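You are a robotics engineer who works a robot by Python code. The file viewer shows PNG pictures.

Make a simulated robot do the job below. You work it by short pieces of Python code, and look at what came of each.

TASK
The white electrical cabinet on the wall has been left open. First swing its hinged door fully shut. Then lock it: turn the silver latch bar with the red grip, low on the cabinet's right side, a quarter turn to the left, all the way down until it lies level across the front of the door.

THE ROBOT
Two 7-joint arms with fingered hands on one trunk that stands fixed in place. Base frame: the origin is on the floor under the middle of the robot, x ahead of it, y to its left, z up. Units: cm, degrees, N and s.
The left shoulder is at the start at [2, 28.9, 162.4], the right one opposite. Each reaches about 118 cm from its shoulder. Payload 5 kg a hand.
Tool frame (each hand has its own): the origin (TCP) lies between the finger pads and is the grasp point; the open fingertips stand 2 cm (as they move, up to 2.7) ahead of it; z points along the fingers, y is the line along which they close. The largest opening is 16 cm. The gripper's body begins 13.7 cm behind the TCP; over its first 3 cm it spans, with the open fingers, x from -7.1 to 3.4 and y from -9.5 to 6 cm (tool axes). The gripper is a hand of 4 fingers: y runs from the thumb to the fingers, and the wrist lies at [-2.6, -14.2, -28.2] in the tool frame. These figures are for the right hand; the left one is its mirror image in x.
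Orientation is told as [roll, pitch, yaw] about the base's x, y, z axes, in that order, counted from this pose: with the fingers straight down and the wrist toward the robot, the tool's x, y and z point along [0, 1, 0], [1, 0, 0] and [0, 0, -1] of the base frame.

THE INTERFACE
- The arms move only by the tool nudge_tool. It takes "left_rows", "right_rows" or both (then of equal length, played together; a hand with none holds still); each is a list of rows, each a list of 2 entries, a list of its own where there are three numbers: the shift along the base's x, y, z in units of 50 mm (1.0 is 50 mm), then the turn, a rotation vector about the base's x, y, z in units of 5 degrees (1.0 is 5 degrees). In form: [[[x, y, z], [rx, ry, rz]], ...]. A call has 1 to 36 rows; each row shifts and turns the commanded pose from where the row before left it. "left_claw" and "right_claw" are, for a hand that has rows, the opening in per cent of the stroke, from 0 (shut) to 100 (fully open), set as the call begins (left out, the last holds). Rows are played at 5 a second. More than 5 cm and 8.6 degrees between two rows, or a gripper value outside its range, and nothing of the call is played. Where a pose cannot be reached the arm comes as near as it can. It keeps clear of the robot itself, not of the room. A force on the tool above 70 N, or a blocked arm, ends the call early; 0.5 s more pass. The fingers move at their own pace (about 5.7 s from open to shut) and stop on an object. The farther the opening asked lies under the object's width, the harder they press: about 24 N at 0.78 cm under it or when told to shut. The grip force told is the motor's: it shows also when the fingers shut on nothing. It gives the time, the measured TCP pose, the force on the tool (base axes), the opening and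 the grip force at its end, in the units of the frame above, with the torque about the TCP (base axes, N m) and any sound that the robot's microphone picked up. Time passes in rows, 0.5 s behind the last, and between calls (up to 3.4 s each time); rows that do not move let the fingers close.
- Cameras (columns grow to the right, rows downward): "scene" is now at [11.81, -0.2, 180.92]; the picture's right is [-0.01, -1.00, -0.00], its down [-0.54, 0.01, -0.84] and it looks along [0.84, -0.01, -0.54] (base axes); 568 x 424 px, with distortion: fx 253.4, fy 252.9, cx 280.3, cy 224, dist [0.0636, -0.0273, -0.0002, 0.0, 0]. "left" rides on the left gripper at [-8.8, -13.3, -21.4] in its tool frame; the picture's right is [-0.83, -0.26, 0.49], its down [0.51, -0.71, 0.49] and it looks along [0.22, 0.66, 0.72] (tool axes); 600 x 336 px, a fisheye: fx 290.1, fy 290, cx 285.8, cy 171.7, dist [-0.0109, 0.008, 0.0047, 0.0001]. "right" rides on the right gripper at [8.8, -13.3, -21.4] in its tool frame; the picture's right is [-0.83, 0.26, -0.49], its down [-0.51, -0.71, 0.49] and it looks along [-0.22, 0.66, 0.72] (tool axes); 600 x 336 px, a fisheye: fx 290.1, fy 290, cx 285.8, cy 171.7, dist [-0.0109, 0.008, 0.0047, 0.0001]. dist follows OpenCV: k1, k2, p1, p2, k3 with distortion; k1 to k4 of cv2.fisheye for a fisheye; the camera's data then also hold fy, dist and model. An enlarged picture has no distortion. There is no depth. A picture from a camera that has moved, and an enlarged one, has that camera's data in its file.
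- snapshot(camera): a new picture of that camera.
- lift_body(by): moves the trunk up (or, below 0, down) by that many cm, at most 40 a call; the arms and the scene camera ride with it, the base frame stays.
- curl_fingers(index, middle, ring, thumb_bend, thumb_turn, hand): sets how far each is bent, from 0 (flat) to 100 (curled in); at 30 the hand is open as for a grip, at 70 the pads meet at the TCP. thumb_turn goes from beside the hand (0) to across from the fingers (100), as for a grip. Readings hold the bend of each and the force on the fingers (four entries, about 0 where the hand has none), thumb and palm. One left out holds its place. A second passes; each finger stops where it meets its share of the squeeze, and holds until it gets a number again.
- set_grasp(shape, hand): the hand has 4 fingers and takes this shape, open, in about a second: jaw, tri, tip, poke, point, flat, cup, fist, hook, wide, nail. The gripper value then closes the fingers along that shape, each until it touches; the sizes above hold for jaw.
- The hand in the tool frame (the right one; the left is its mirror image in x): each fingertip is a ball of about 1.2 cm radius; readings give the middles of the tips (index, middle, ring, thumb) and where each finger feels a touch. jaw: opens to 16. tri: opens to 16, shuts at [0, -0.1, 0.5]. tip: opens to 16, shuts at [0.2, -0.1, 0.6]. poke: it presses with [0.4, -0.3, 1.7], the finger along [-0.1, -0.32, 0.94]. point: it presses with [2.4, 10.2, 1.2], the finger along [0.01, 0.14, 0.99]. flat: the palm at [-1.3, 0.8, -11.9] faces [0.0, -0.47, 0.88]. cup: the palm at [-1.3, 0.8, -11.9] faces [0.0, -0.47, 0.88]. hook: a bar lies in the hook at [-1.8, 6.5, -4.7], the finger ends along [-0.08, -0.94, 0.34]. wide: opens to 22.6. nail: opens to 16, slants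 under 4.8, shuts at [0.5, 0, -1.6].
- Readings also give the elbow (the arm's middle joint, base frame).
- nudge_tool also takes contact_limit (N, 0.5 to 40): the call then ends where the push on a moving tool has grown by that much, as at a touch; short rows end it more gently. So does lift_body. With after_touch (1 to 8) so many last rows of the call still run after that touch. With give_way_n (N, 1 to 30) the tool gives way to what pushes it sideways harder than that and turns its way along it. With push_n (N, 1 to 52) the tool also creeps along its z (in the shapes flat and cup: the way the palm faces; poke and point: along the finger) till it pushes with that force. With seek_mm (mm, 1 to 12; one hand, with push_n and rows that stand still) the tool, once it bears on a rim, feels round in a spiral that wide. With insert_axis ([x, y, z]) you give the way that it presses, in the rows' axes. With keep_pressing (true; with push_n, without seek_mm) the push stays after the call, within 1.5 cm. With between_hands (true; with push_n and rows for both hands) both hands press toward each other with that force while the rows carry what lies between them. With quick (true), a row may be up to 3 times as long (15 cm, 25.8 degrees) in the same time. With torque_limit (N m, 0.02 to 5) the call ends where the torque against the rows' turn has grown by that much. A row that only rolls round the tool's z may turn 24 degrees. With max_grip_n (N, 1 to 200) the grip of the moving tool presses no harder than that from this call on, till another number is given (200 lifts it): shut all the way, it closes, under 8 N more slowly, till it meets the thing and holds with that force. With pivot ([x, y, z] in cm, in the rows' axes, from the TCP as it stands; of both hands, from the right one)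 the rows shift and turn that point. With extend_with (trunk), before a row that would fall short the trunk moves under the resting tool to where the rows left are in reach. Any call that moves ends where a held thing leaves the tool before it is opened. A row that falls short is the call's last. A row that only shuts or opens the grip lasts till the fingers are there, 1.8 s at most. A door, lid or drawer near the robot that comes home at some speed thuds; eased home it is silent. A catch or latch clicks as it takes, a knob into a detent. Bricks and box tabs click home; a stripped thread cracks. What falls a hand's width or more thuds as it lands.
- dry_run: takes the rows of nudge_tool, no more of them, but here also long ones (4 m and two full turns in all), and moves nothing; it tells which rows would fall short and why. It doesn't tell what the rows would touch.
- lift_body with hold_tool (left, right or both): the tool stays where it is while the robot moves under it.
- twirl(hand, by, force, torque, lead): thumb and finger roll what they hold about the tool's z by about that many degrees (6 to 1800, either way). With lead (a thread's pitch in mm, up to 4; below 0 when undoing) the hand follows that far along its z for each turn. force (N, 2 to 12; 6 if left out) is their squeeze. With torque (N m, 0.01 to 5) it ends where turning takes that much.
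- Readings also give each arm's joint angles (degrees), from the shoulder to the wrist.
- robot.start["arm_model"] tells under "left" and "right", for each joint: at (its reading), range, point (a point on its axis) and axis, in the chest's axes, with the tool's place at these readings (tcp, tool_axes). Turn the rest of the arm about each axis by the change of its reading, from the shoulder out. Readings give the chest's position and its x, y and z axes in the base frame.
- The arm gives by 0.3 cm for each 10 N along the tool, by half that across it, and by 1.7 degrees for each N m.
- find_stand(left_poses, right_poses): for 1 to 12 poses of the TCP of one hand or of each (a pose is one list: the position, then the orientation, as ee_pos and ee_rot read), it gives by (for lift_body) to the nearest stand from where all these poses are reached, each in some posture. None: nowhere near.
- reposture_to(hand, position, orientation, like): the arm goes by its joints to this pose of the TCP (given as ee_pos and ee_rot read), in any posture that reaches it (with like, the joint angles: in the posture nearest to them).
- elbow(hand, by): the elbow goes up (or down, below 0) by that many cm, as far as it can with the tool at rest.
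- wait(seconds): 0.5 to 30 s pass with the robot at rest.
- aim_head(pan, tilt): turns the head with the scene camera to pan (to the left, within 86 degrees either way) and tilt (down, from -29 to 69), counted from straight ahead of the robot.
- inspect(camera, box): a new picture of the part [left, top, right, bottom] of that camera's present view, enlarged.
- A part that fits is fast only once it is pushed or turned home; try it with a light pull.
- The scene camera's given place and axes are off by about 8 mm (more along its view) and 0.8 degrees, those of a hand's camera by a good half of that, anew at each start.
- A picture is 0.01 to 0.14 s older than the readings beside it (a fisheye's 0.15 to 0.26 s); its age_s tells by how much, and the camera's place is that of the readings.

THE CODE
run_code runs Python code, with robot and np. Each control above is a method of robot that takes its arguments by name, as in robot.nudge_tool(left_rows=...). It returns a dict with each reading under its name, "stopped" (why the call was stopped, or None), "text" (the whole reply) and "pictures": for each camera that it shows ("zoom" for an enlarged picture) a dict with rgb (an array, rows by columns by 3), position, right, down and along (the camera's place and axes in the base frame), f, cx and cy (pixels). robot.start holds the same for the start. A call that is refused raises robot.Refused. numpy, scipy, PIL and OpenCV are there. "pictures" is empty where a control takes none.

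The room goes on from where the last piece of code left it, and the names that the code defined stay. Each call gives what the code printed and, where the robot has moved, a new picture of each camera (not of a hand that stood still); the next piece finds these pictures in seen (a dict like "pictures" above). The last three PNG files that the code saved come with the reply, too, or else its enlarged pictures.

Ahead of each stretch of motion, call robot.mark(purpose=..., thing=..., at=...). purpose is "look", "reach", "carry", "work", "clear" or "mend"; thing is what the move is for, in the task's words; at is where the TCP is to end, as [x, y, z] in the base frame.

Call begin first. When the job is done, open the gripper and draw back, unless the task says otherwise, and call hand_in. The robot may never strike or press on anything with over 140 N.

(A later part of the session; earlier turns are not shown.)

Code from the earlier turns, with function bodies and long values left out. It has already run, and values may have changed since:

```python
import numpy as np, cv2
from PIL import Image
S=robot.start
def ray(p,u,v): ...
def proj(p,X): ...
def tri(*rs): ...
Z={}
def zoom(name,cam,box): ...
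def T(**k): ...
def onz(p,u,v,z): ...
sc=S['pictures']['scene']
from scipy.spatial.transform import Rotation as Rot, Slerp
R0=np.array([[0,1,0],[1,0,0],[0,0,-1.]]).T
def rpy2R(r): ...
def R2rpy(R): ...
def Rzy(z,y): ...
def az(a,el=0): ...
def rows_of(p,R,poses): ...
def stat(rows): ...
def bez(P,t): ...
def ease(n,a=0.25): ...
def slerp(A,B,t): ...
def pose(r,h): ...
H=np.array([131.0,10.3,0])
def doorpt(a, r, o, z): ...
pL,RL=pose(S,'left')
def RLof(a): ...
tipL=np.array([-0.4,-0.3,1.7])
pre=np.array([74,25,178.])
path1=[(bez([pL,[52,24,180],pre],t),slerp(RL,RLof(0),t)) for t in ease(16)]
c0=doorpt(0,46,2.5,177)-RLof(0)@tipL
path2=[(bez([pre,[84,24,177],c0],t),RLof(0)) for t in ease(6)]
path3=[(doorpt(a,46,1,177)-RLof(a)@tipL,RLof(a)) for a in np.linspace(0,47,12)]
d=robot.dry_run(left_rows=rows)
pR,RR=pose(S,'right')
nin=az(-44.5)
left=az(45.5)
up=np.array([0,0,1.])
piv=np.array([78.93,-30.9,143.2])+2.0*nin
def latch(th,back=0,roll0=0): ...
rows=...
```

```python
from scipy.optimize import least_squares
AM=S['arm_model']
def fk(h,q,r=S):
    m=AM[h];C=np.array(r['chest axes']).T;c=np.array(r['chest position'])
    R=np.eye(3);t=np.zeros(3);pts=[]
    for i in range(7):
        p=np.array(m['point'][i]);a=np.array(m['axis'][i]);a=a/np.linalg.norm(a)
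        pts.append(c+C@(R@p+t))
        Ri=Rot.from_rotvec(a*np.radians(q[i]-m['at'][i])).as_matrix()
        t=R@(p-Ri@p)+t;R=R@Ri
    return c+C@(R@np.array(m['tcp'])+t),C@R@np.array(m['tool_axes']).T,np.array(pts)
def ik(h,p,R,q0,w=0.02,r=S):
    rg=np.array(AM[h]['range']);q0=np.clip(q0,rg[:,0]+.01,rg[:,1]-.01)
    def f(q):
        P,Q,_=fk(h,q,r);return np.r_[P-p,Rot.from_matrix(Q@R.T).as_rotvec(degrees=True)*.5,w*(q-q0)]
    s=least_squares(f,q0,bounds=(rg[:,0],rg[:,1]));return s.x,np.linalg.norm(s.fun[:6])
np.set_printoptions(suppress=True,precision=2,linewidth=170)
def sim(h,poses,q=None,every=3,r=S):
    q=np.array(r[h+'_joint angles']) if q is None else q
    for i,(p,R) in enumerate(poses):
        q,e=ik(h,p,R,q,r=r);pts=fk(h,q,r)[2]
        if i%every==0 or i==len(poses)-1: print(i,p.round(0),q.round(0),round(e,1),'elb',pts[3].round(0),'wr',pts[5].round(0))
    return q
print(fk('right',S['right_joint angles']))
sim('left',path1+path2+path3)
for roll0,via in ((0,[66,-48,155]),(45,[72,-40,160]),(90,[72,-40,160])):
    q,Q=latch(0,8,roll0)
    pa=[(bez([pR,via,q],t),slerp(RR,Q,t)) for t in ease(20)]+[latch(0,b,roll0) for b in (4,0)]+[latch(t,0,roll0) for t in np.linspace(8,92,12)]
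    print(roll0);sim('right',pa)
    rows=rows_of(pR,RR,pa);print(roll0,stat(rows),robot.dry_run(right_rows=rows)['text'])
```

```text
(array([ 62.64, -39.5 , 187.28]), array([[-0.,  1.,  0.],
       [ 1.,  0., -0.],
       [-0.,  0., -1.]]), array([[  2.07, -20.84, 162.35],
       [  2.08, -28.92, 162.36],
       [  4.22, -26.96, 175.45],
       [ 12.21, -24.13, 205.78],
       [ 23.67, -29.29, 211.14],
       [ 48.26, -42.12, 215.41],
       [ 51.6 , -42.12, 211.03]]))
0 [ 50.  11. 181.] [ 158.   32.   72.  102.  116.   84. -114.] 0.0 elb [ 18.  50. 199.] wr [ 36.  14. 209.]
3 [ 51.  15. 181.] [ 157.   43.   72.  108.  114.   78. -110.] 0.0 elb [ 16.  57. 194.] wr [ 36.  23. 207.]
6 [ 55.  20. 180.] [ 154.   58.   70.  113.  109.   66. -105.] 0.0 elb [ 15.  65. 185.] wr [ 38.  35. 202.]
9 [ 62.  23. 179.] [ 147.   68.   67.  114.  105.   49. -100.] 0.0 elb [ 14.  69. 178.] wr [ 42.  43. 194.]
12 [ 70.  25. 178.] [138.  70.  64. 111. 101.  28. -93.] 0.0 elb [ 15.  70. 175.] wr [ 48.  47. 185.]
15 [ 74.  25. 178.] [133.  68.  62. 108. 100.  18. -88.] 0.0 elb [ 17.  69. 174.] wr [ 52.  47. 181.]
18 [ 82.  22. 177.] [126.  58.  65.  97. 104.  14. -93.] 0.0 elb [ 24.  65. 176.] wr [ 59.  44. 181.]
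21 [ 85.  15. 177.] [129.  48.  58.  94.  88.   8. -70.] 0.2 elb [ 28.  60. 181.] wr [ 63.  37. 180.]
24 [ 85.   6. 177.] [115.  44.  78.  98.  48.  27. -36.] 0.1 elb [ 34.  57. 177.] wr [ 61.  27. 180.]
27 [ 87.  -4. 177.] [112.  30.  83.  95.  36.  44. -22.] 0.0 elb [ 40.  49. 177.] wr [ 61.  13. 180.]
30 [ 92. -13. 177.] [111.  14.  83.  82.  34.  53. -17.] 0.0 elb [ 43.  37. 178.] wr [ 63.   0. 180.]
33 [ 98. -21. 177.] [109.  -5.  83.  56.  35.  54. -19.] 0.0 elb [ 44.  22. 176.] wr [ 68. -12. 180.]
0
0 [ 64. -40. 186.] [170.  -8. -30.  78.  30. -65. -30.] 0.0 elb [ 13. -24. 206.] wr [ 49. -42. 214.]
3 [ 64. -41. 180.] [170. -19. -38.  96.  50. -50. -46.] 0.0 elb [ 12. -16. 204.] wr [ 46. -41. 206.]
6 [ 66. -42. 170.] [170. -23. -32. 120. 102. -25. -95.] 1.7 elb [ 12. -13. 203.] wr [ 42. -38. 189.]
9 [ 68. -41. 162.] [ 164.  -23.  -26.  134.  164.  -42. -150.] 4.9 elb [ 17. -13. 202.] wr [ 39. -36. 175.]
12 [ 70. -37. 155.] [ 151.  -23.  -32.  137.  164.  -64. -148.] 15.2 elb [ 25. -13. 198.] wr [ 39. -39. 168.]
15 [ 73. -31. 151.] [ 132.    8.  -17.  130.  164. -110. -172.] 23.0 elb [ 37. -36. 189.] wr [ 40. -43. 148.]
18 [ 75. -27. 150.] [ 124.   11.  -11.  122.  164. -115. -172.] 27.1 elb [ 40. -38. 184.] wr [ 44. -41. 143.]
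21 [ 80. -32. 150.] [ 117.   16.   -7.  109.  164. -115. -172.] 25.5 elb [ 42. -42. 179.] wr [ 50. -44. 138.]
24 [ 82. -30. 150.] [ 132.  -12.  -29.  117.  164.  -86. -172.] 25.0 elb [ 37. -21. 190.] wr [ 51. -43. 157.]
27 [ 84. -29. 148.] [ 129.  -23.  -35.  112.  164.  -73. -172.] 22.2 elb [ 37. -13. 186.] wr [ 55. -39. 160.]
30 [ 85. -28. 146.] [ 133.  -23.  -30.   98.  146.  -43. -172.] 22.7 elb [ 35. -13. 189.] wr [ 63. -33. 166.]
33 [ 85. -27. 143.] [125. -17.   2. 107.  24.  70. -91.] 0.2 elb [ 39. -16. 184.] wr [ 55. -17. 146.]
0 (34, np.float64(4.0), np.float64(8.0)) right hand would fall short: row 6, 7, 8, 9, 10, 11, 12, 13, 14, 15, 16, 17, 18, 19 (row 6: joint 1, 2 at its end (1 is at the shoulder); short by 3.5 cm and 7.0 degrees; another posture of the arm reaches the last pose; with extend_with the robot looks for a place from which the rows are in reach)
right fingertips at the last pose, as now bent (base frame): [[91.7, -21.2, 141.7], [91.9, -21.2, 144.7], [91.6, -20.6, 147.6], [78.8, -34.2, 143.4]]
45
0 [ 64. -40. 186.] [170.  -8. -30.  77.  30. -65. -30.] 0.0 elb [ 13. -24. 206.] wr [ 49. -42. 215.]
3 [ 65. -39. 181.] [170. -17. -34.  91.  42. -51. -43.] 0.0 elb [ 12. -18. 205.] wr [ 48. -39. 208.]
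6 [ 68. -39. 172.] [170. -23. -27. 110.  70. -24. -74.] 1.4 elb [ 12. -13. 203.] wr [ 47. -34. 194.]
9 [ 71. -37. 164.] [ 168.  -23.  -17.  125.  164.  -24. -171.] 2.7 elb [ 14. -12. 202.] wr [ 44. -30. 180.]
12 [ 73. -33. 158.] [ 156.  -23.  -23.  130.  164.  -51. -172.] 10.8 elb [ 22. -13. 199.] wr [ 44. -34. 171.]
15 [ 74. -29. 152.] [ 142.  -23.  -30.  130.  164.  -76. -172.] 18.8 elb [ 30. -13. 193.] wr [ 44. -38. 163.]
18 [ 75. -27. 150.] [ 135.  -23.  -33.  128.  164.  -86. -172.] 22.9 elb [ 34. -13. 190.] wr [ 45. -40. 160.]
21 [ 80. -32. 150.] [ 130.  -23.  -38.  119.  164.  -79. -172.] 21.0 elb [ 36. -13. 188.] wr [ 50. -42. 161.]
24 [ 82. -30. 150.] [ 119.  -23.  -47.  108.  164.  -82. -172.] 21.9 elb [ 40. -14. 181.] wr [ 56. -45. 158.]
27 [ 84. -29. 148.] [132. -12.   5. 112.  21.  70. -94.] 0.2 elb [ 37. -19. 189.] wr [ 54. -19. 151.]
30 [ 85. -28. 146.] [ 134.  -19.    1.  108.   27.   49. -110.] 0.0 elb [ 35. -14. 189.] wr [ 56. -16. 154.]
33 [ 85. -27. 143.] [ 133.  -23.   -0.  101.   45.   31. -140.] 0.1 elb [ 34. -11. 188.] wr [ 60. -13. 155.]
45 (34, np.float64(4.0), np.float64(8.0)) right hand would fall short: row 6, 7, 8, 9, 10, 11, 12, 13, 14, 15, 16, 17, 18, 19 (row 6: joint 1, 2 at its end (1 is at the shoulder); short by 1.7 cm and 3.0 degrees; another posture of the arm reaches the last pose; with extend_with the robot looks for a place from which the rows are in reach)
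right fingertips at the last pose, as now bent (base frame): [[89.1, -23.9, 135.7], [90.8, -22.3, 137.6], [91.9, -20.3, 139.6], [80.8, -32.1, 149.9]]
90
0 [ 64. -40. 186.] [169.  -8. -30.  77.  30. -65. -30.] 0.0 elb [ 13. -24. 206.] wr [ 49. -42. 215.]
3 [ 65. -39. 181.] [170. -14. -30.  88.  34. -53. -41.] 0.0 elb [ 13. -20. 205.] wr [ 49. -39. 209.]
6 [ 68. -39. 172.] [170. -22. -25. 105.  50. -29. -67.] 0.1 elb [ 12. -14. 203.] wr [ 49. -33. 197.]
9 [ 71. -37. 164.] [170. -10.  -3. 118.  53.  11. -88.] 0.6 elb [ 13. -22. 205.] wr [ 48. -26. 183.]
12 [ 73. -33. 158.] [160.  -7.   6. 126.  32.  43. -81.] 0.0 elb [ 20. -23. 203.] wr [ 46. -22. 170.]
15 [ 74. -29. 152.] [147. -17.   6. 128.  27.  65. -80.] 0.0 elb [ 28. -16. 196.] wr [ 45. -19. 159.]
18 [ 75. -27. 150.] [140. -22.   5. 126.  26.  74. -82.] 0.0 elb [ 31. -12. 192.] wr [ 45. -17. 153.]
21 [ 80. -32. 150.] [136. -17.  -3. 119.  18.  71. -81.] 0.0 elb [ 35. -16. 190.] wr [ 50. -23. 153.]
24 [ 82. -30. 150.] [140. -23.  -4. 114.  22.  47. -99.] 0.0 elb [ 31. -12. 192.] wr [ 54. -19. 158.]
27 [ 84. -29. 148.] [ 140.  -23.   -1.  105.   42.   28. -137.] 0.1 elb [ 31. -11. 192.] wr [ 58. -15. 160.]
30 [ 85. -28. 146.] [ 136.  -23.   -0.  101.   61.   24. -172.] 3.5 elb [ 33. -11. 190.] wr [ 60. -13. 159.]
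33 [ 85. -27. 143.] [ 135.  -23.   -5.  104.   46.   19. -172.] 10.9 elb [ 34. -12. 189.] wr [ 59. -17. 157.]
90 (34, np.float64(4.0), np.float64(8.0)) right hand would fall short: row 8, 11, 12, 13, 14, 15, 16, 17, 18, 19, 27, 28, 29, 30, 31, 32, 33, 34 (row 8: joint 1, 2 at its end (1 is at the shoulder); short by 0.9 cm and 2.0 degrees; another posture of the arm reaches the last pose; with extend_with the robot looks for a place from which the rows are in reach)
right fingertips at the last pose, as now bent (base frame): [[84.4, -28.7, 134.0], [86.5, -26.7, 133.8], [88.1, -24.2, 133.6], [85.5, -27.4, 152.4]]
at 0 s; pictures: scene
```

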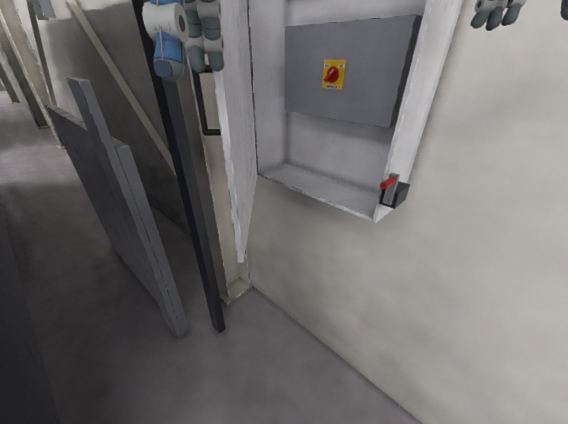

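```python
rng=np.random.default_rng(0)
def sols(h,p,R,n=25):
    rg=np.array(AM[h]['range']);out=[]
    for i in range(n):
        q,e=ik(h,p,R,rng.uniform(rg[:,0],rg[:,1]),w=0.002)
        if e<.2: out.append(q)
    return sorted(out,key=lambda q:fk(h,q)[2][3][2])
for roll0 in (0,):
  for th in (0,45,90):
    print('roll0',roll0,'th',th)
    for q in sols('right',*latch(th,0,roll0),n=22): print(q.round(0),fk('right',q)[2][3].round(0))
```

```text
roll0 0 th 0
[  33.   18.  137.   94.  -90.   79. -101.] [ 28. -41. 127.]
[  35.   20.  134.   94.  -87.   82. -101.] [ 28. -42. 129.]
[  38.   23.  128.   94.  -83.   87. -101.] [ 30. -44. 131.]
[ 59.  31.  99.  94. -64. 107. -95.] [ 37. -49. 142.]
[ 69.  31.  85.  94. -54. 115. -90.] [ 39. -49. 148.]
[ 69.  31.  85.  94. -54. 115. -90.] [ 39. -49. 148.]
[  69.   31.   85.   94.  126. -115.   90.] [ 39. -49. 148.]
[  69.   31.   85.   94.  126. -115.   90.] [ 39. -49. 148.]
[111. -23.  -5.  94.  62. 109. -10.] [ 42. -12. 174.]
[111. -16.   2.  94.  54. 115. -14.] [ 43. -16. 174.]
[ 111.  -16.    2.   94. -126. -115.  166.] [ 43. -16. 174.]
roll0 0 th 45
[ 27.  18. 147. 103. 109. -50.  26.] [ 24. -41. 125.]
[ 27.  18. 147. 103. 109. -50.  26.] [ 24. -41. 125.]
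[ 29.  20. 144. 103. 110. -53.  28.] [ 25. -42. 126.]
[  39.   29.  128.  103.  -63.   66. -146.] [ 29. -49. 132.]
[ 53.  36. 108. 103. 125. -79.  42.] [ 33. -53. 140.]
[ 67.  38.  90. 103. 133. -88.  50.] [ 37. -54. 148.]
[  77.   37.   77.  103.  -40.   94. -124.] [ 39. -53. 153.]
[  89.   33.   60.  103.  149. -101.   66.] [ 41. -51. 160.]
[  93.   31.   55.  103.  153. -103.   69.] [ 42. -50. 163.]
[  96.   29.   52.  103.  -25.  104. -108.] [ 42. -49. 164.]
[104.  22.  39. 103. -14. 108. -97.] [ 44. -44. 170.]
[107.  18.  34. 103.  -8. 109. -92.] [ 44. -41. 172.]
roll0 0 th 90
[ 31.  19. 147. 107. -31.  57. 142.] [ 27. -42. 127.]
[ 45.  32. 126. 107. 153. -67. -18.] [ 31. -50. 136.]
[ 49.  34. 120. 107. 155. -69. -13.] [ 33. -52. 139.]
[ 52.  35. 117. 107. 155. -70. -11.] [ 33. -52. 140.]
[ 53.  36. 115. 107. 156. -70. -10.] [ 33. -53. 141.]
[ 55.  37. 112. 107. -24.  71. 172.] [ 34. -53. 142.]
[ 63.  39. 103. 107. 159. -73.  -2.] [ 35. -54. 146.]
[ 77.  39.  84. 107. 164. -77.  10.] [ 38. -55. 154.]
[ 77.  39.  84. 107. 164. -77.  10.] [ 38. -55. 154.]
[ 115.   18.   32.  107.    6.   81. -127.] [ 42. -41. 178.]
[125. -23.  -4. 107.  25.  69. -82.] [ 38. -12. 183.]
[125. -23.  -4. 107.  25.  69. -82.] [ 38. -12. 183.]
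[125. -23.  -4. 107.  25.  69. -82.] [ 38. -12. 183.]
[125. -23.  -4. 107.  25.  69. -82.] [ 38. -12. 183.]
[ 122.    3.   17.  107.   14.   78. -109.] [ 42. -30. 183.]
[ 124.   -8.    8.  107. -161.  -75.   82.] [ 41. -22. 184.]
at 0 s; pictures: none, as the robot has not moved
```

```python
def RLof(a):
    b=-72+32*a/45.5
    return Rzy(az(b,-5),az(b+90))
tipL=np.array([0.4,3.7,1.1])   # between index and middle tip centres at ~5 cm opening
zc=161;rc=49
pre=doorpt(0,rc,1+1.2+4.5,zc)-RLof(0)@tipL
ts=ease(20)
path1=[(bez([pL,[51,24,177],[66,27,164],pre],t),slerp(RL,RLof(0),t)) for t in ts]
path3=[(doorpt(a,rc,2.2,zc)-RLof(a)@tipL,RLof(a)) for a in np.linspace(0,47,10)]
rows=rows_of(pL,RL,path1+path3);print(pre,stat(rows),robot.dry_run(left_rows=rows)['text'])
# clearance of a box round the open hand from the door slab and its handle
g=np.array([[x,y,z] for x in np.linspace(-3.9,8,5) for y in np.linspace(-10.7,11.7,9) for z in np.linspace(-20.6,2.7,9)])
for i,(p,R) in enumerate(path1):
    w=max(5,16-16/5.7*0.2*i); gg=g[(g[:,2]<-4)|(abs(g[:,1])<w/2+3.7)]
    X=p+gg@R.T
    dd=np.hypot(np.maximum(66.5-X[:,0],0),np.maximum(np.maximum(X[:,1]-11.3,9.6-X[:,1]),0)).min()
    dh=(np.sqrt((X[:,0]-70.6)**2+(X[:,1]-15.7)**2+np.maximum(np.maximum(167-X[:,2],X[:,2]-182),0)**2)-.8).min()
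    print(i,p.round(0),round(dd,1),round(dh,1))
q=sim('left',path1+path3,every=4)
for roll0 in (45,70,90):
    pa=[latch(0,b,roll0) for b in (8,4,0)]+[latch(t,0,roll0) for t in np.linspace(8,92,12)]
    print(roll0);sim('left',pa,q,every=4)
```

```text
[ 78.15  16.87 161.49] (30, np.float64(4.72), np.float64(5.76)) every row is in reach
left fingertips at the last pose, as now bent (base frame): [[98.7, -19.5, 162.7], [98.7, -19.3, 159.7], [98.1, -18.7, 156.8], [87.0, -33.7, 161.6]]
0 [ 50.  11. 181.] 4.9 9.4
1 [ 50.  11. 181.] 4.9 9.3
2 [ 50.  13. 180.] 4.6 8.9
3 [ 51.  14. 179.] 4.2 8.4
4 [ 51.  16. 178.] 4.7 7.5
5 [ 53.  18. 177.] 5.4 6.3
6 [ 54.  20. 175.] 5.4 5.8
7 [ 56.  21. 174.] 6.1 4.8
8 [ 58.  22. 172.] 7.0 3.5
9 [ 60.  23. 171.] 7.5 3.0
10 [ 62.  23. 169.] 7.6 3.3
11 [ 64.  23. 168.] 7.3 3.2
12 [ 67.  23. 166.] 6.6 2.5
13 [ 69.  22. 165.] 5.4 1.5
14 [ 72.  21. 164.] 4.5 0.3
15 [ 74.  20. 163.] 3.5 0.9
16 [ 76.  19. 162.] 2.5 0.7
17 [ 77.  18. 162.] 1.8 1.5
18 [ 78.  17. 162.] 1.3 2.2
19 [ 78.  17. 161.] 1.1 2.4
0 [ 50.  11. 181.] [ 158.   32.   72.  102.  115.   84. -115.] 0.0 elb [ 18.  50. 199.] wr [ 36.  14. 209.]
4 [ 51.  16. 178.] [ 157.   47.   71.  111.  112.   76. -110.] 0.0 elb [ 16.  59. 192.] wr [ 36.  25. 205.]
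8 [ 58.  22. 172.] [ 149.   66.   66.  120.  102.   57. -104.] 0.0 elb [ 14.  68. 180.] wr [ 40.  39. 192.]
12 [ 67.  23. 166.] [135.  72.  60. 119.  89.  28. -92.] 0.0 elb [ 15.  71. 173.] wr [ 47.  44. 177.]
16 [ 76.  19. 162.] [ 94.  67.  88. 113.  42.  13. -46.] 0.1 elb [ 23.  69. 164.] wr [ 54.  41. 164.]
20 [ 78.  12. 161.] [ 77.  58. 105. 112.  25.  20. -33.] 0.0 elb [ 28.  65. 157.] wr [ 56.  35. 161.]
24 [ 81.  -6. 161.] [ 73.  30. 109. 110.   3.  59. -22.] 0.0 elb [ 41.  48. 152.] wr [ 53.  10. 161.]
28 [ 90. -23. 161.] [ 77.  -1. 106.  77.  -8.  71. -17.] 0.0 elb [ 46.  24. 153.] wr [ 59. -14. 161.]
29 [ 93. -26. 161.] [ 79. -10. 105.  63.  -9.  70. -15.] 0.0 elb [ 45.  18. 155.] wr [ 62. -19. 161.]
45
0 [ 75. -27. 150.] [ 74.   2.  76.  87. -44.  81. -18.] 0.0 elb [ 45.  27. 149.] wr [ 49. -13. 138.]
4 [ 82. -31. 150.] [ 72.  -7.  84.  72. -37.  73.  -8.] 0.0 elb [ 44.  20. 148.] wr [ 54. -19. 141.]
8 [ 84. -29. 148.] [ 67.  -6.  96.  75. -23.  72.  -1.] 0.0 elb [ 43.  21. 146.] wr [ 54. -19. 146.]
12 [ 85. -28. 145.] [ 62.  -6. 109.  77.  -7.  69.   4.] 0.0 elb [ 42.  21. 143.] wr [ 55. -17. 150.]
14 [ 85. -27. 143.] [ 60.  -6. 115.  77.   2.  67.   7.] 0.0 elb [ 41.  21. 142.] wr [ 57. -16. 152.]
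70
0 [ 75. -27. 150.] [ 69.  -0.  86.  90. -33.  83. -11.] 0.0 elb [ 44.  25. 146.] wr [ 46. -16. 143.]
4 [ 82. -31. 150.] [ 68.  -8.  94.  75. -25.  74.  -4.] 0.0 elb [ 43.  19. 146.] wr [ 52. -21. 146.]
8 [ 84. -29. 148.] [ 64.  -7. 108.  78.  -9.  72.   1.] 0.0 elb [ 42.  20. 144.] wr [ 54. -19. 152.]
12 [ 85. -28. 145.] [ 59.  -7. 121.  78.   8.  69.   6.] 0.0 elb [ 41.  20. 142.] wr [ 58. -15. 155.]
14 [ 85. -27. 143.] [ 57.  -8. 127.  77.  17.  67.   8.] 0.0 elb [ 40.  20. 140.] wr [ 60. -13. 156.]
90
0 [ 75. -27. 150.] [ 66.  -2.  95.  93. -24.  84.  -7.] 0.0 elb [ 43.  24. 144.] wr [ 45. -17. 147.]
4 [ 82. -31. 150.] [ 66.  -9. 104.  78. -15.  75.  -1.] 0.0 elb [ 42.  18. 145.] wr [ 51. -22. 151.]
8 [ 84. -29. 148.] [ 62.  -9. 118.  79.   2.  72.   4.] 0.0 elb [ 41.  19. 143.] wr [ 55. -17. 156.]
12 [ 85. -28. 145.] [ 57.  -9. 131.  77.  19.  69.   7.] 0.0 elb [ 40.  19. 140.] wr [ 61. -12. 158.]
14 [ 85. -27. 143.] [ 55. -10. 138.  75.  28.  67.   8.] 0.0 elb [ 39.  19. 139.] wr [ 64.  -9. 157.]
at 0 s; pictures: scene
```

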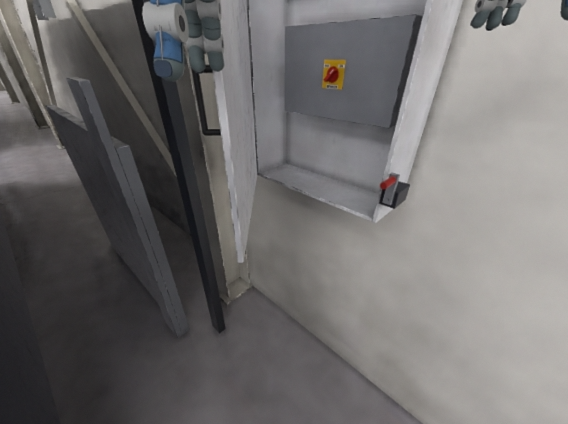

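```python
def gam(name,p,g=.5,s=1.5):
    im=Image.fromarray((255*(p['rgb']/255.)**g).astype(np.uint8));im.resize((int(im.width*s),int(im.height*s)),Image.LANCZOS).save(name+'.png')
p=zoom('s_k','scene',[0,130,200,424]);gam('s_k',p)
p=zoom('l_k','left',[20,190,300,336]);gam('l_k',p)
gam('scg',S['pictures']['scene'],.5,2)
```

```text
s_k {'position': array([ 11.81,  -0.2 , 180.92]), 'right': array([-0.01, -1.  , -0.  ]), 'down': array([-0.54,  0.01, -0.84]), 'along': array([ 0.84, -0.01, -0.54]), 'f': 370.6, 'cx': 437.0, 'cy': 135.8, 'age_s': 0.054, 'rgb': (421, 568, 3)}
l_k {'position': array([ 36.66,   1.58, 202.26]), 'right': array([-0.26, -0.83, -0.49]), 'down': array([-0.71,  0.51, -0.49]), 'along': array([ 0.65,  0.22, -0.72]), 'f': 371.5, 'cx': 579.2, 'cy': 108.9, 'age_s': 0.202, 'rgb': (600, 600, 3)}
at 0 s; pictures: s_k.png, l_k.png, scg.png
```

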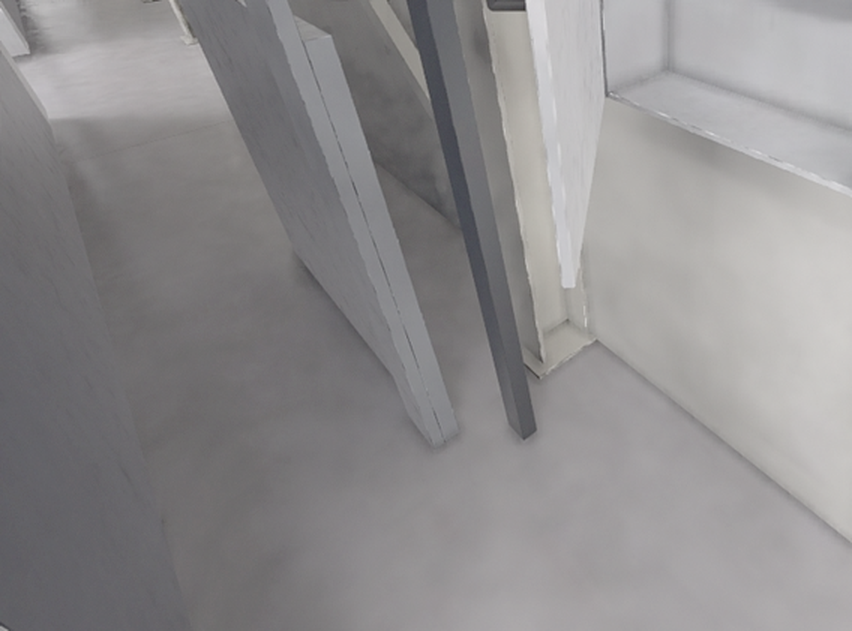

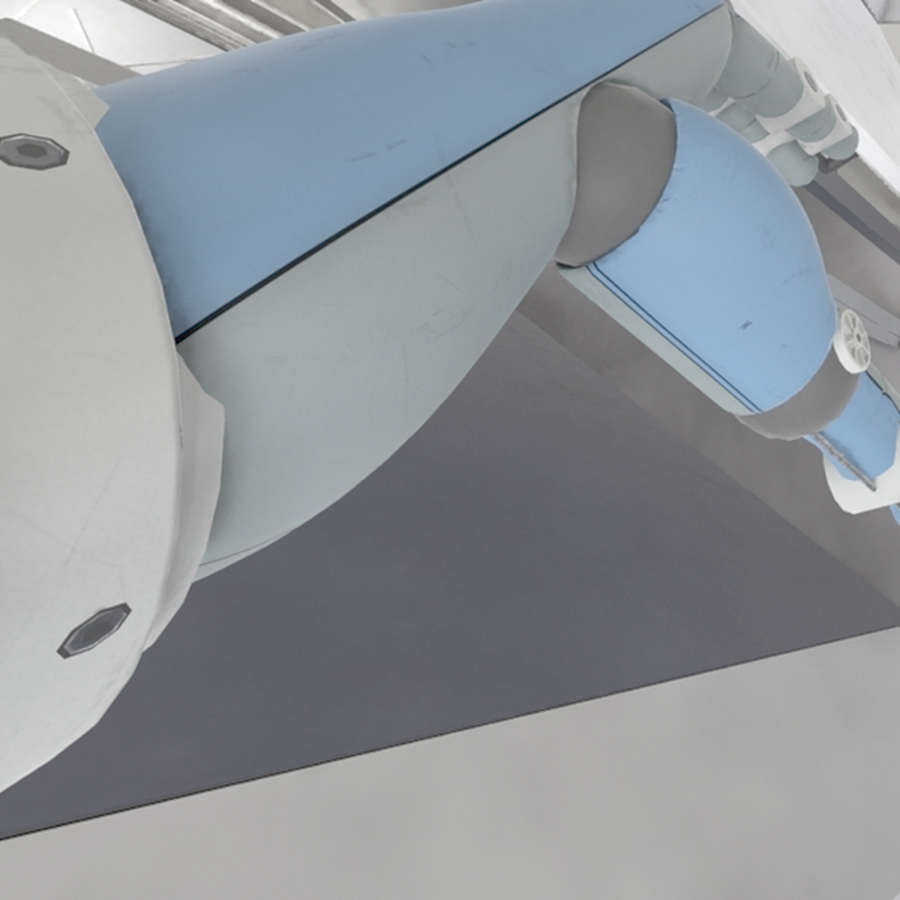

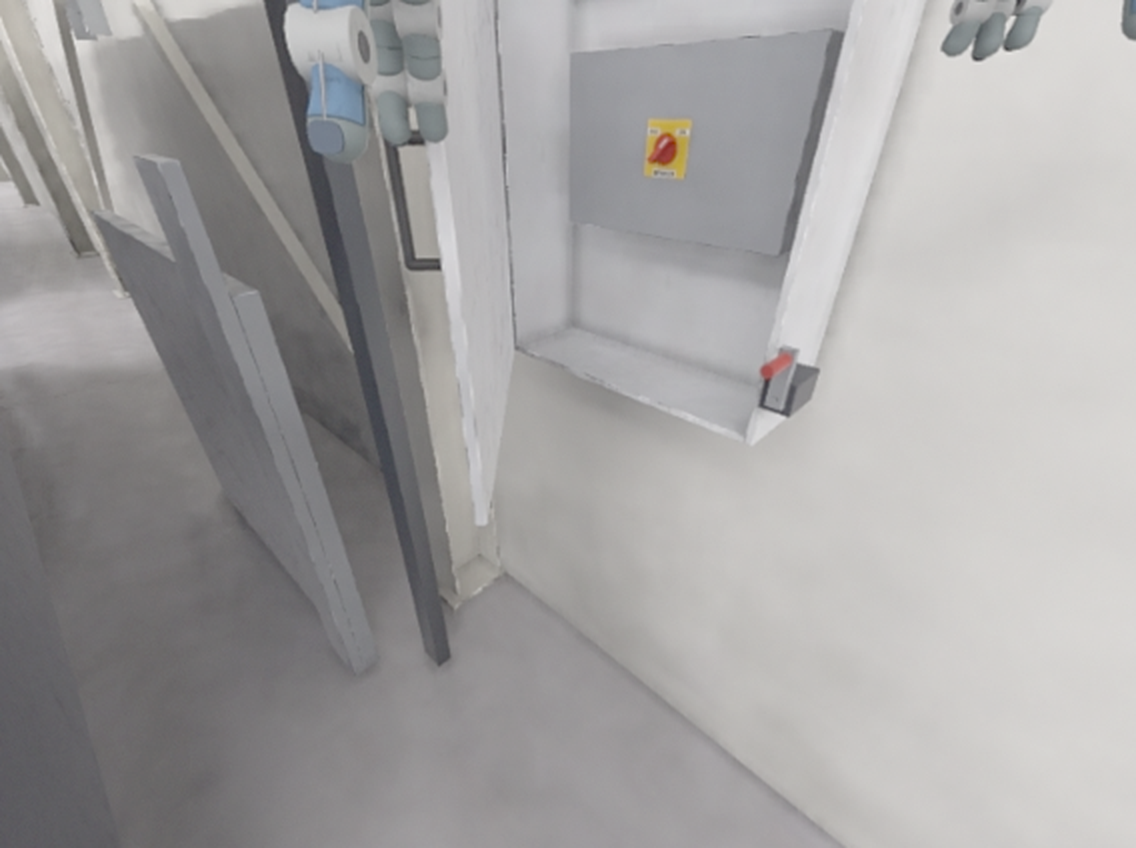

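```python
p=Z['l_k']
for uv in [(604,416),(345,207)]: print(onz(p,*uv,0))
for uv in [(0,558),(300,487)]:
    o,d=ray(p,*uv);print(d,np.degrees(np.arctan2(d[1],d[0])))
p=Z['s_k']
for uv in [(128,420),(33,82)]: print(onz(p,*uv,0))
o,d=ray(p,4,418);print(d,np.degrees(np.arctan2(d[1],d[0])))
p=zoom('l_k2','left',[0,0,150,170]);gam('l_k2',p,.7)
p=zoom('l_k3','left',[150,230,450,336]);gam('l_k3',p,.6)
p=zoom('l_k4','left',[0,0,300,336]);gam('l_k4',p,.6)
```

```text
[ 45.5 102.7   0. ]
[270.1 326.1   0. ]
[ 0.09  0.96 -0.25] 84.58298878278576
[ 0.08  0.84 -0.53] 84.63802548024616
[ 78.5 126.    0. ]
[414.9 463.9   0. ]
[ 0.26  0.68 -0.69] 69.05051937807282
l_k2 {'position': array([ 36.66,   1.58, 202.26]), 'right': array([-0.26, -0.83, -0.49]), 'down': array([-0.71,  0.51, -0.49]), 'along': array([ 0.65,  0.22, -0.72]), 'f': 280.6, 'cx': 601.6, 'cy': 601.6, 'age_s': 0.202, 'rgb': (600, 600, 3)}
l_k3 {'position': array([ 36.66,   1.58, 202.26]), 'right': array([-0.26, -0.83, -0.49]), 'down': array([-0.71,  0.51, -0.49]), 'along': array([ 0.65,  0.22, -0.72]), 'f': 458.1, 'cx': 264.6, 'cy': 85.4, 'age_s': 0.202, 'rgb': (600, 600, 3)}
l_k4 {'position': array([ 36.66,   1.58, 202.26]), 'right': array([-0.26, -0.83, -0.49]), 'down': array([-0.71,  0.51, -0.49]), 'along': array([ 0.65,  0.22, -0.72]), 'f': 139.9, 'cx': 299.8, 'cy': 299.8, 'age_s': 0.202, 'rgb': (600, 600, 3)}
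at 0 s; pictures: l_k2.png, l_k3.png, l_k4.png
```

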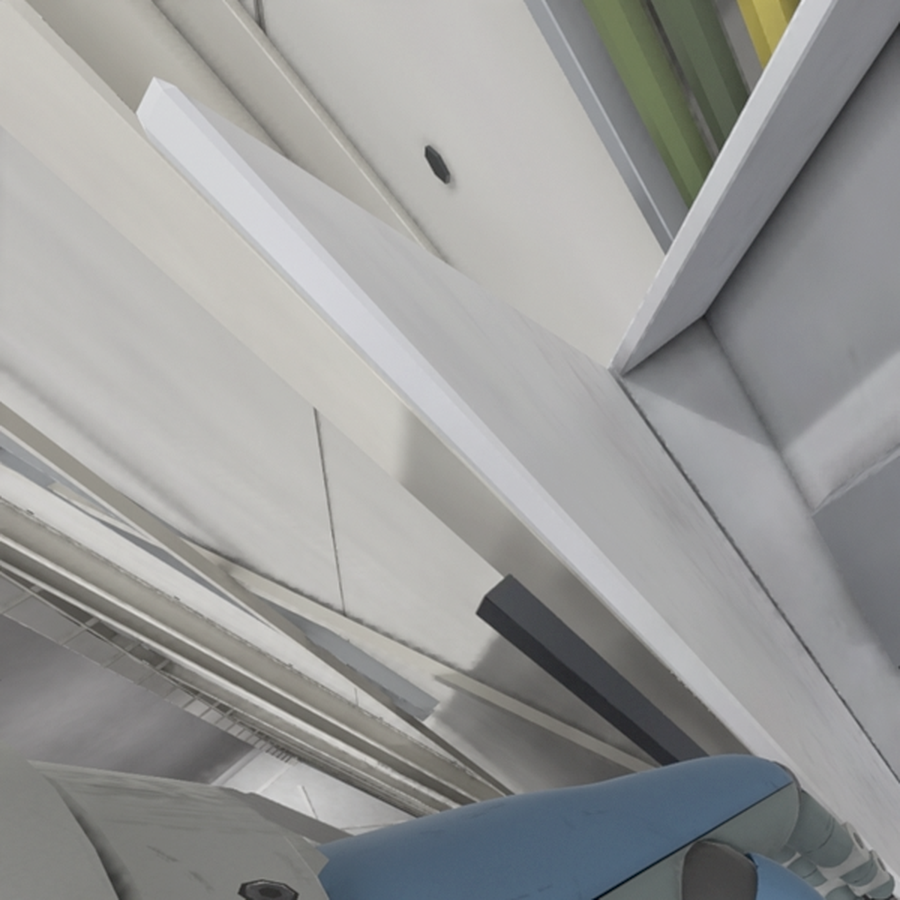

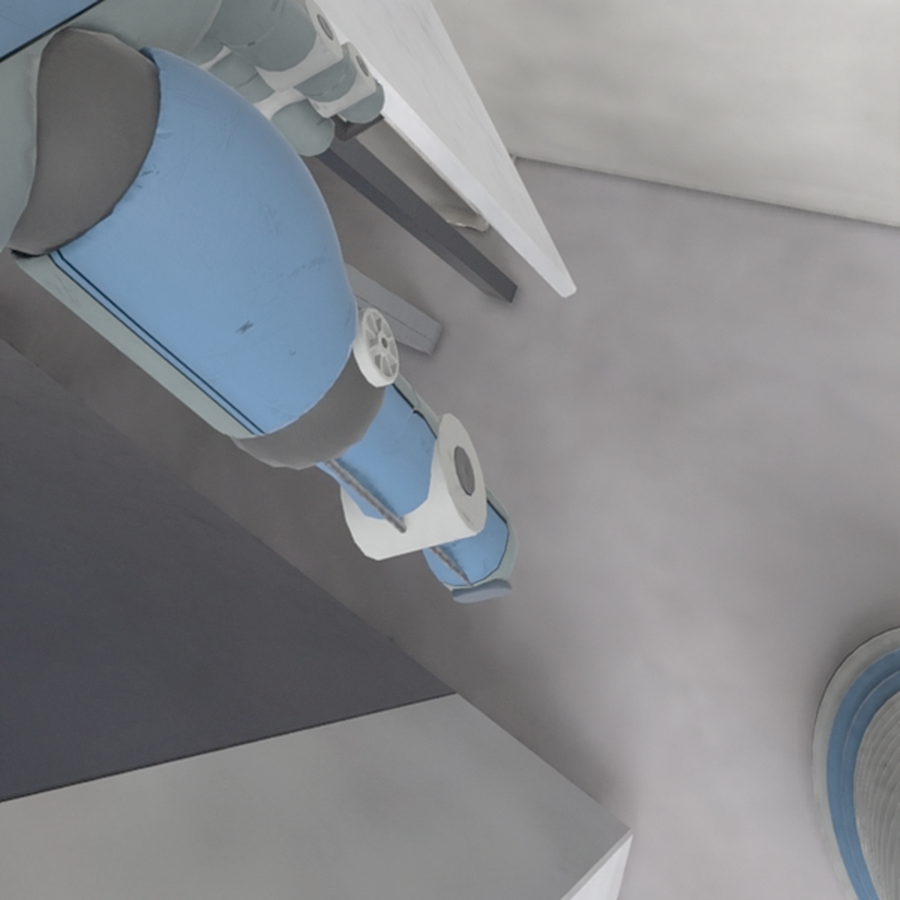

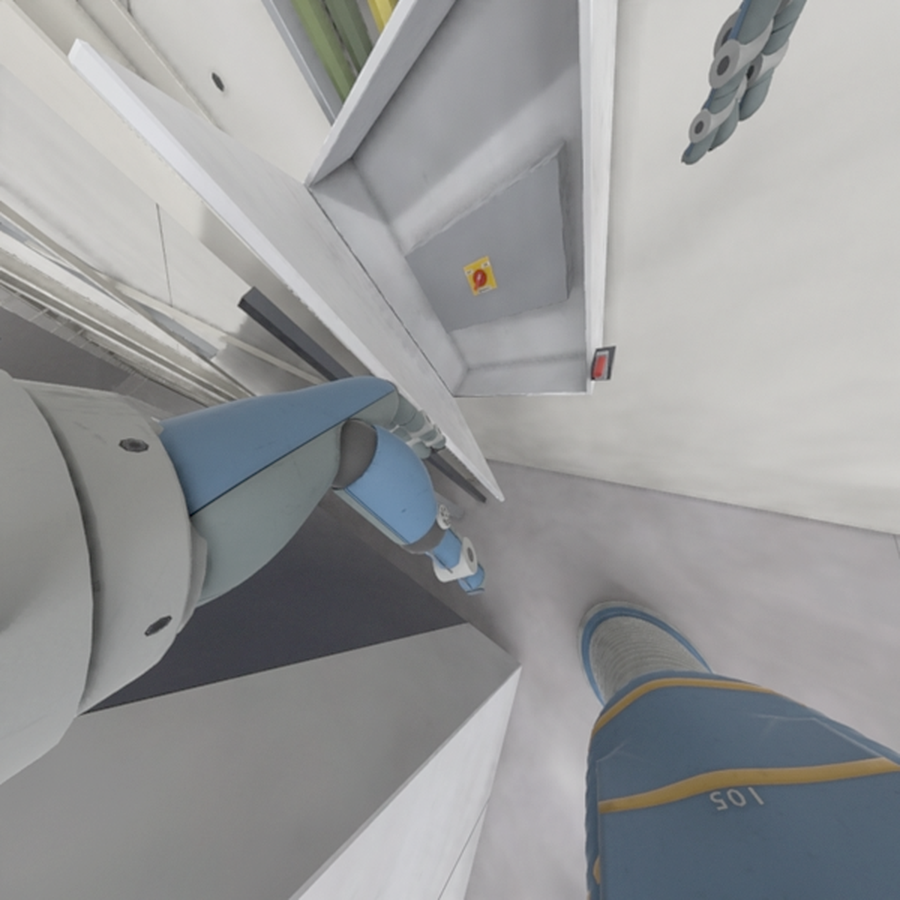

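```python
p=Z['l_k3']
for uv in [(632/1.5,832/1.5),(455/1.5,694/1.5),(0,340/1.5),(520/1.5,157/1.5),(899/1.5,226/1.5),(512/1.5,302/1.5),(430/1.5,354/1.5)]: print(onz(p,*uv,0))
p=zoom('r_k4','right',[0,0,300,336]);gam('r_k4',p,.6)
p=zoom('r_k5','right',[0,150,200,336]);gam('r_k5',p,.6)
p=zoom('s_f','scene',[160,270,280,360]);gam('s_f',p,.6)
```

```text
[13.2 67.1  0. ]
[45.  99.3  0. ]
[236.1 292.9   0. ]
[177.3  23.4   0. ]
[100.6 -54.7   0. ]
[130.6  46.4   0. ]
[127.7  78.2   0. ]
r_k4 {'position': array([ 50.38, -30.84, 208.17]), 'right': array([ 0.26, -0.83,  0.49]), 'down': array([-0.71, -0.51, -0.49]), 'along': array([ 0.66, -0.22, -0.72]), 'f': 139.9, 'cx': 299.8, 'cy': 299.8, 'age_s': 0.198, 'rgb': (600, 600, 3)}
r_k5 {'position': array([ 50.38, -30.84, 208.17]), 'right': array([ 0.26, -0.83,  0.49]), 'down': array([-0.71, -0.51, -0.49]), 'along': array([ 0.66, -0.22, -0.72]), 'f': 265.6, 'cx': 569.4, 'cy': 30.2, 'age_s': 0.198, 'rgb': (600, 600, 3)}
s_f {'position': array([ 11.81,  -0.2 , 180.92]), 'right': array([-0.01, -1.  , -0.  ]), 'down': array([-0.54,  0.01, -0.84]), 'along': array([ 0.84, -0.01, -0.54]), 'f': 1202.7, 'cx': 566.2, 'cy': -215.7, 'age_s': 0.054, 'rgb': (421, 568, 3)}
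at 0 s; pictures: r_k4.png, r_k5.png, s_f.png
```

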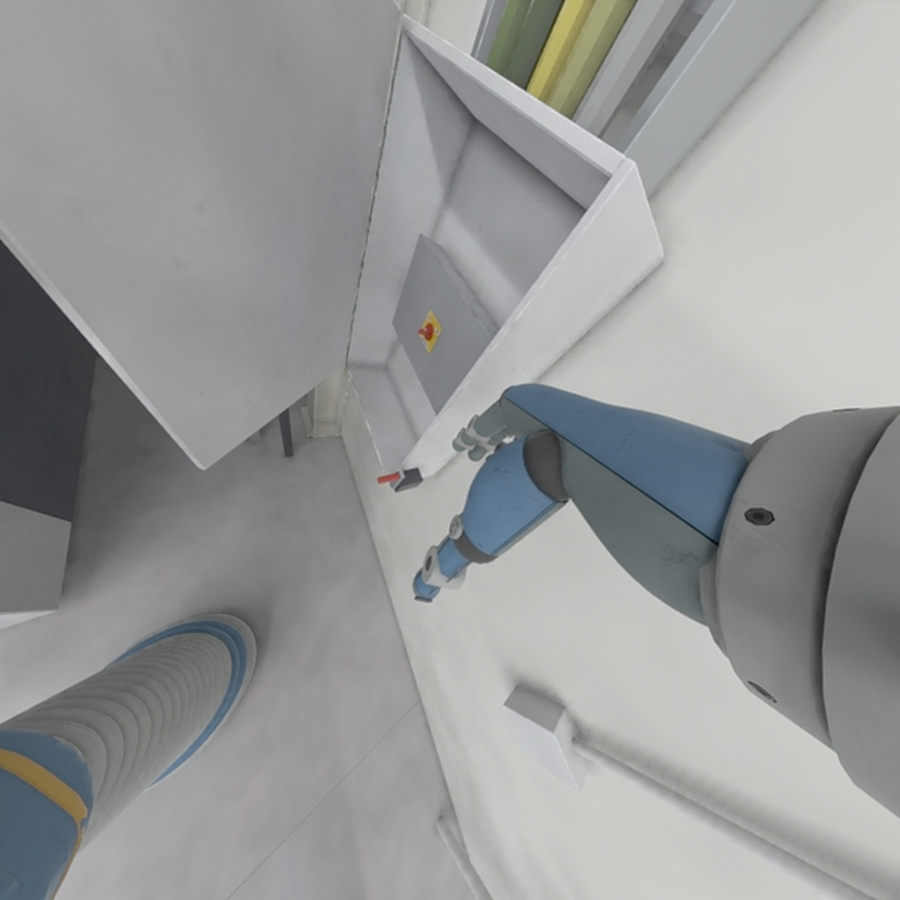

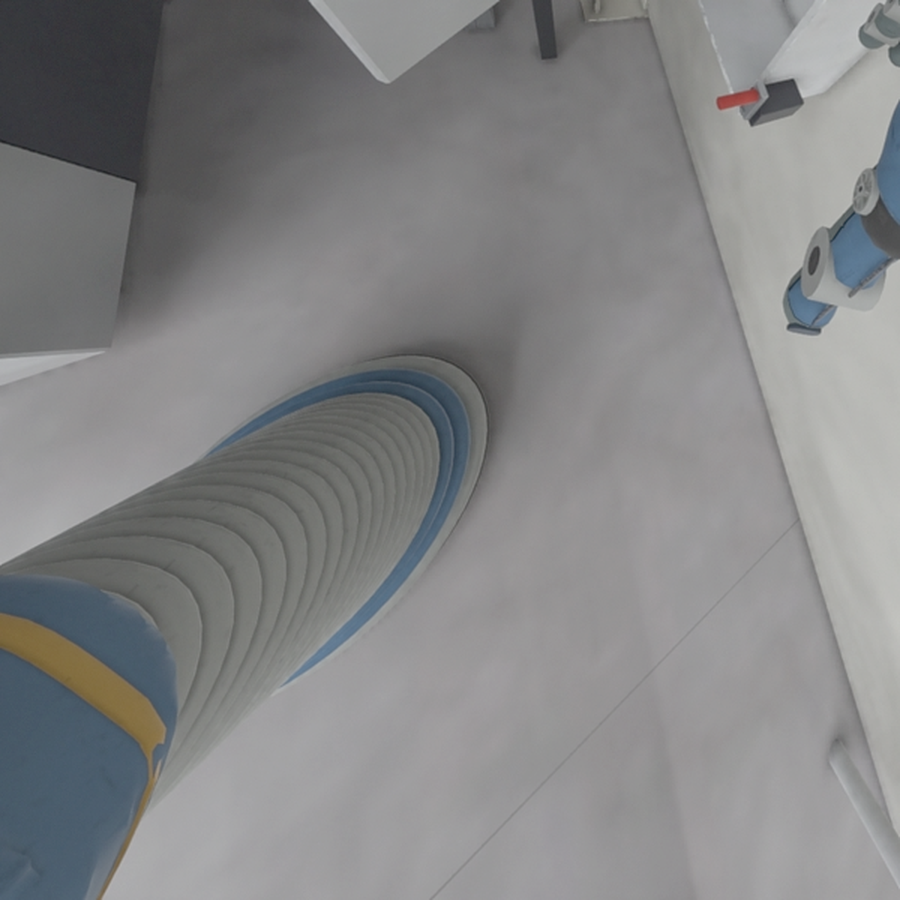

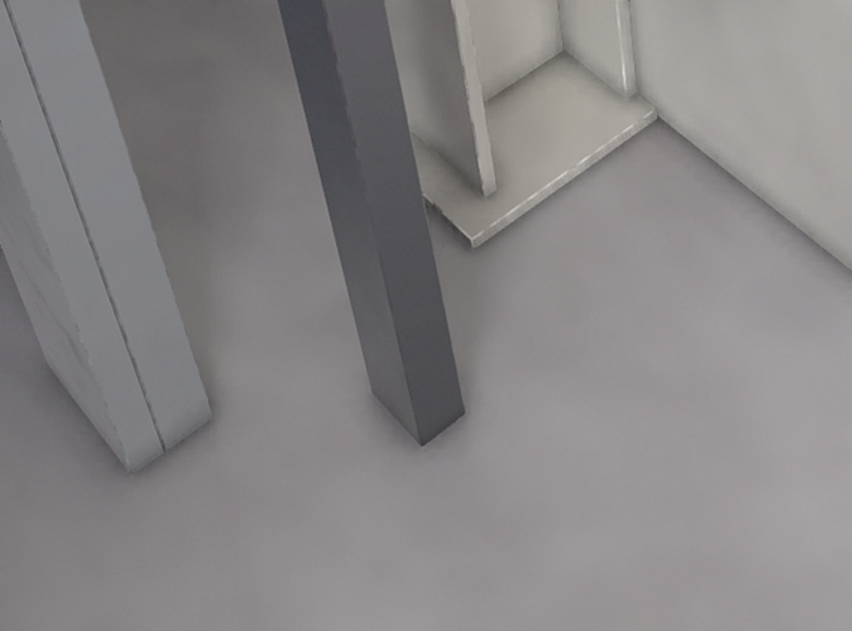

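```python
k=1/1.5
OBS={
'grip':dict(s_l=(215,157),r_l=(93,308),l_l=(240,355)),
'bolt':dict(s_l=(235,245),r_l=(193,344),l_l=(257,374)),
'btbr':dict(s_l=(374,149),r_l=(473,308),l_l=(348,185)),
'bbfr':dict(s_l=(283,293),r_l=(238,413),l_l=(315,384)),
'btfr':dict(s_l=(307,197),r_l=(281,364),l_l=(323,307)),
'bartrf':dict(s_l=(304,96),r_l=(290,282),l_l=(298,233)),
'cabbr':dict(s_l=(172,377),r_l=(180,359),l_l=(203,470)),
'dfi':dict(s_d=(272,262),r_d=(313,326),l_d=(316,351)),
'dfo':dict(s_d=(232,262),r_d=(281,316),l_d=(275,372)),
'cabbl':dict(s_h=(229,245),r_h=(313,323),l_h=(302,337)),
'cabil':dict(s_h=(239,232),r_h=(326,316),l_h=(309,317)),
'F_post':dict(s_f=(422*k,446*k),l_k3=(512*k,302*k),r_k5=(542*k,59*k)),
'F_c1':dict(l_k3=(632*k,832*k),r_k5=(110*k,348*k)),
'F_c2':dict(l_k3=(455*k,694*k),r_k5=(136*k,183*k)),
}
cams={'s':0,'r':1,'l':2}
def cray(p,uv,c):
    o,d=ray(p,*uv);A=np.stack([p['right'],p['down'],p['along']],1)
    return o+A@c[:3],A@Rot.from_rotvec(np.radians(c[3:])).apply(np.linalg.solve(A,d))
def BA(OBS,extra=None):
    names=list(OBS);X0=np.array([T(**OBS[n])[0] for n in names])
    def f(v):
        C=v[:18].reshape(3,6);X=dict(zip(names,v[18:].reshape(-1,3)));r=[]
        for n in names:
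            for pn,uv in OBS[n].items():
                o,d=cray(Z[pn],uv,C[cams[pn[0]]]);w=X[n]-o
                r+=list(np.cross(w/np.linalg.norm(w),d)/(0.003 if n[0]=='F' else 0.001))
            if n[0]=='F': r.append(X[n][2]/.7)
        r+=[(X['cabbr'][2]-X['cabbl'][2])/.15,(X['dfi'][2]-X['cabbl'][2])/.4,(X['btbr'][2]-X['btfr'][2])/.15]
        if extra: r+=list(extra(C,X))
        r+=list(C[0]/.6)+list(C[1]/.35)+list(C[2]/.35)
        return np.array(r)
    s=least_squares(f,np.r_[np.zeros(18),X0.ravel()])
    print('cost',s.cost);return s.x[:18].reshape(3,6),dict(zip(names,s.x[18:].reshape(-1,3)))
CC,XX=BA(OBS);print(CC)
for n,x in XX.items():print(n,x)
```

```text
cost 12.942827719677995
[[ 0.13  0.   -1.25 -0.66 -0.13  0.08]
 [-0.1  -0.34  0.36  0.14  0.37  0.04]
 [ 0.19  0.05 -0.01  0.2   0.11  0.04]]
grip [ 79.67 -31.5  149.21]
bolt [ 83.78 -35.62 142.04]
btbr [ 89.54 -44.82 144.96]
bbfr [ 83.42 -38.74 139.17]
btfr [ 83.25 -38.62 144.98]
bartrf [ 83.23 -36.93 150.8 ]
cabbr [ 88.72 -36.23 130.18]
dfi [ 67.87  10.11 130.26]
dfo [ 67.77  11.68 130.32]
cabbl [134.55  10.1  130.22]
cabil [134.17   9.24 131.43]
F_post [131.29  45.89   0.01]
F_c1 [13.91 67.1   0.06]
F_c2 [45.57 98.79  0.02]
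at 0 s; pictures: none, as the robot has not moved
```

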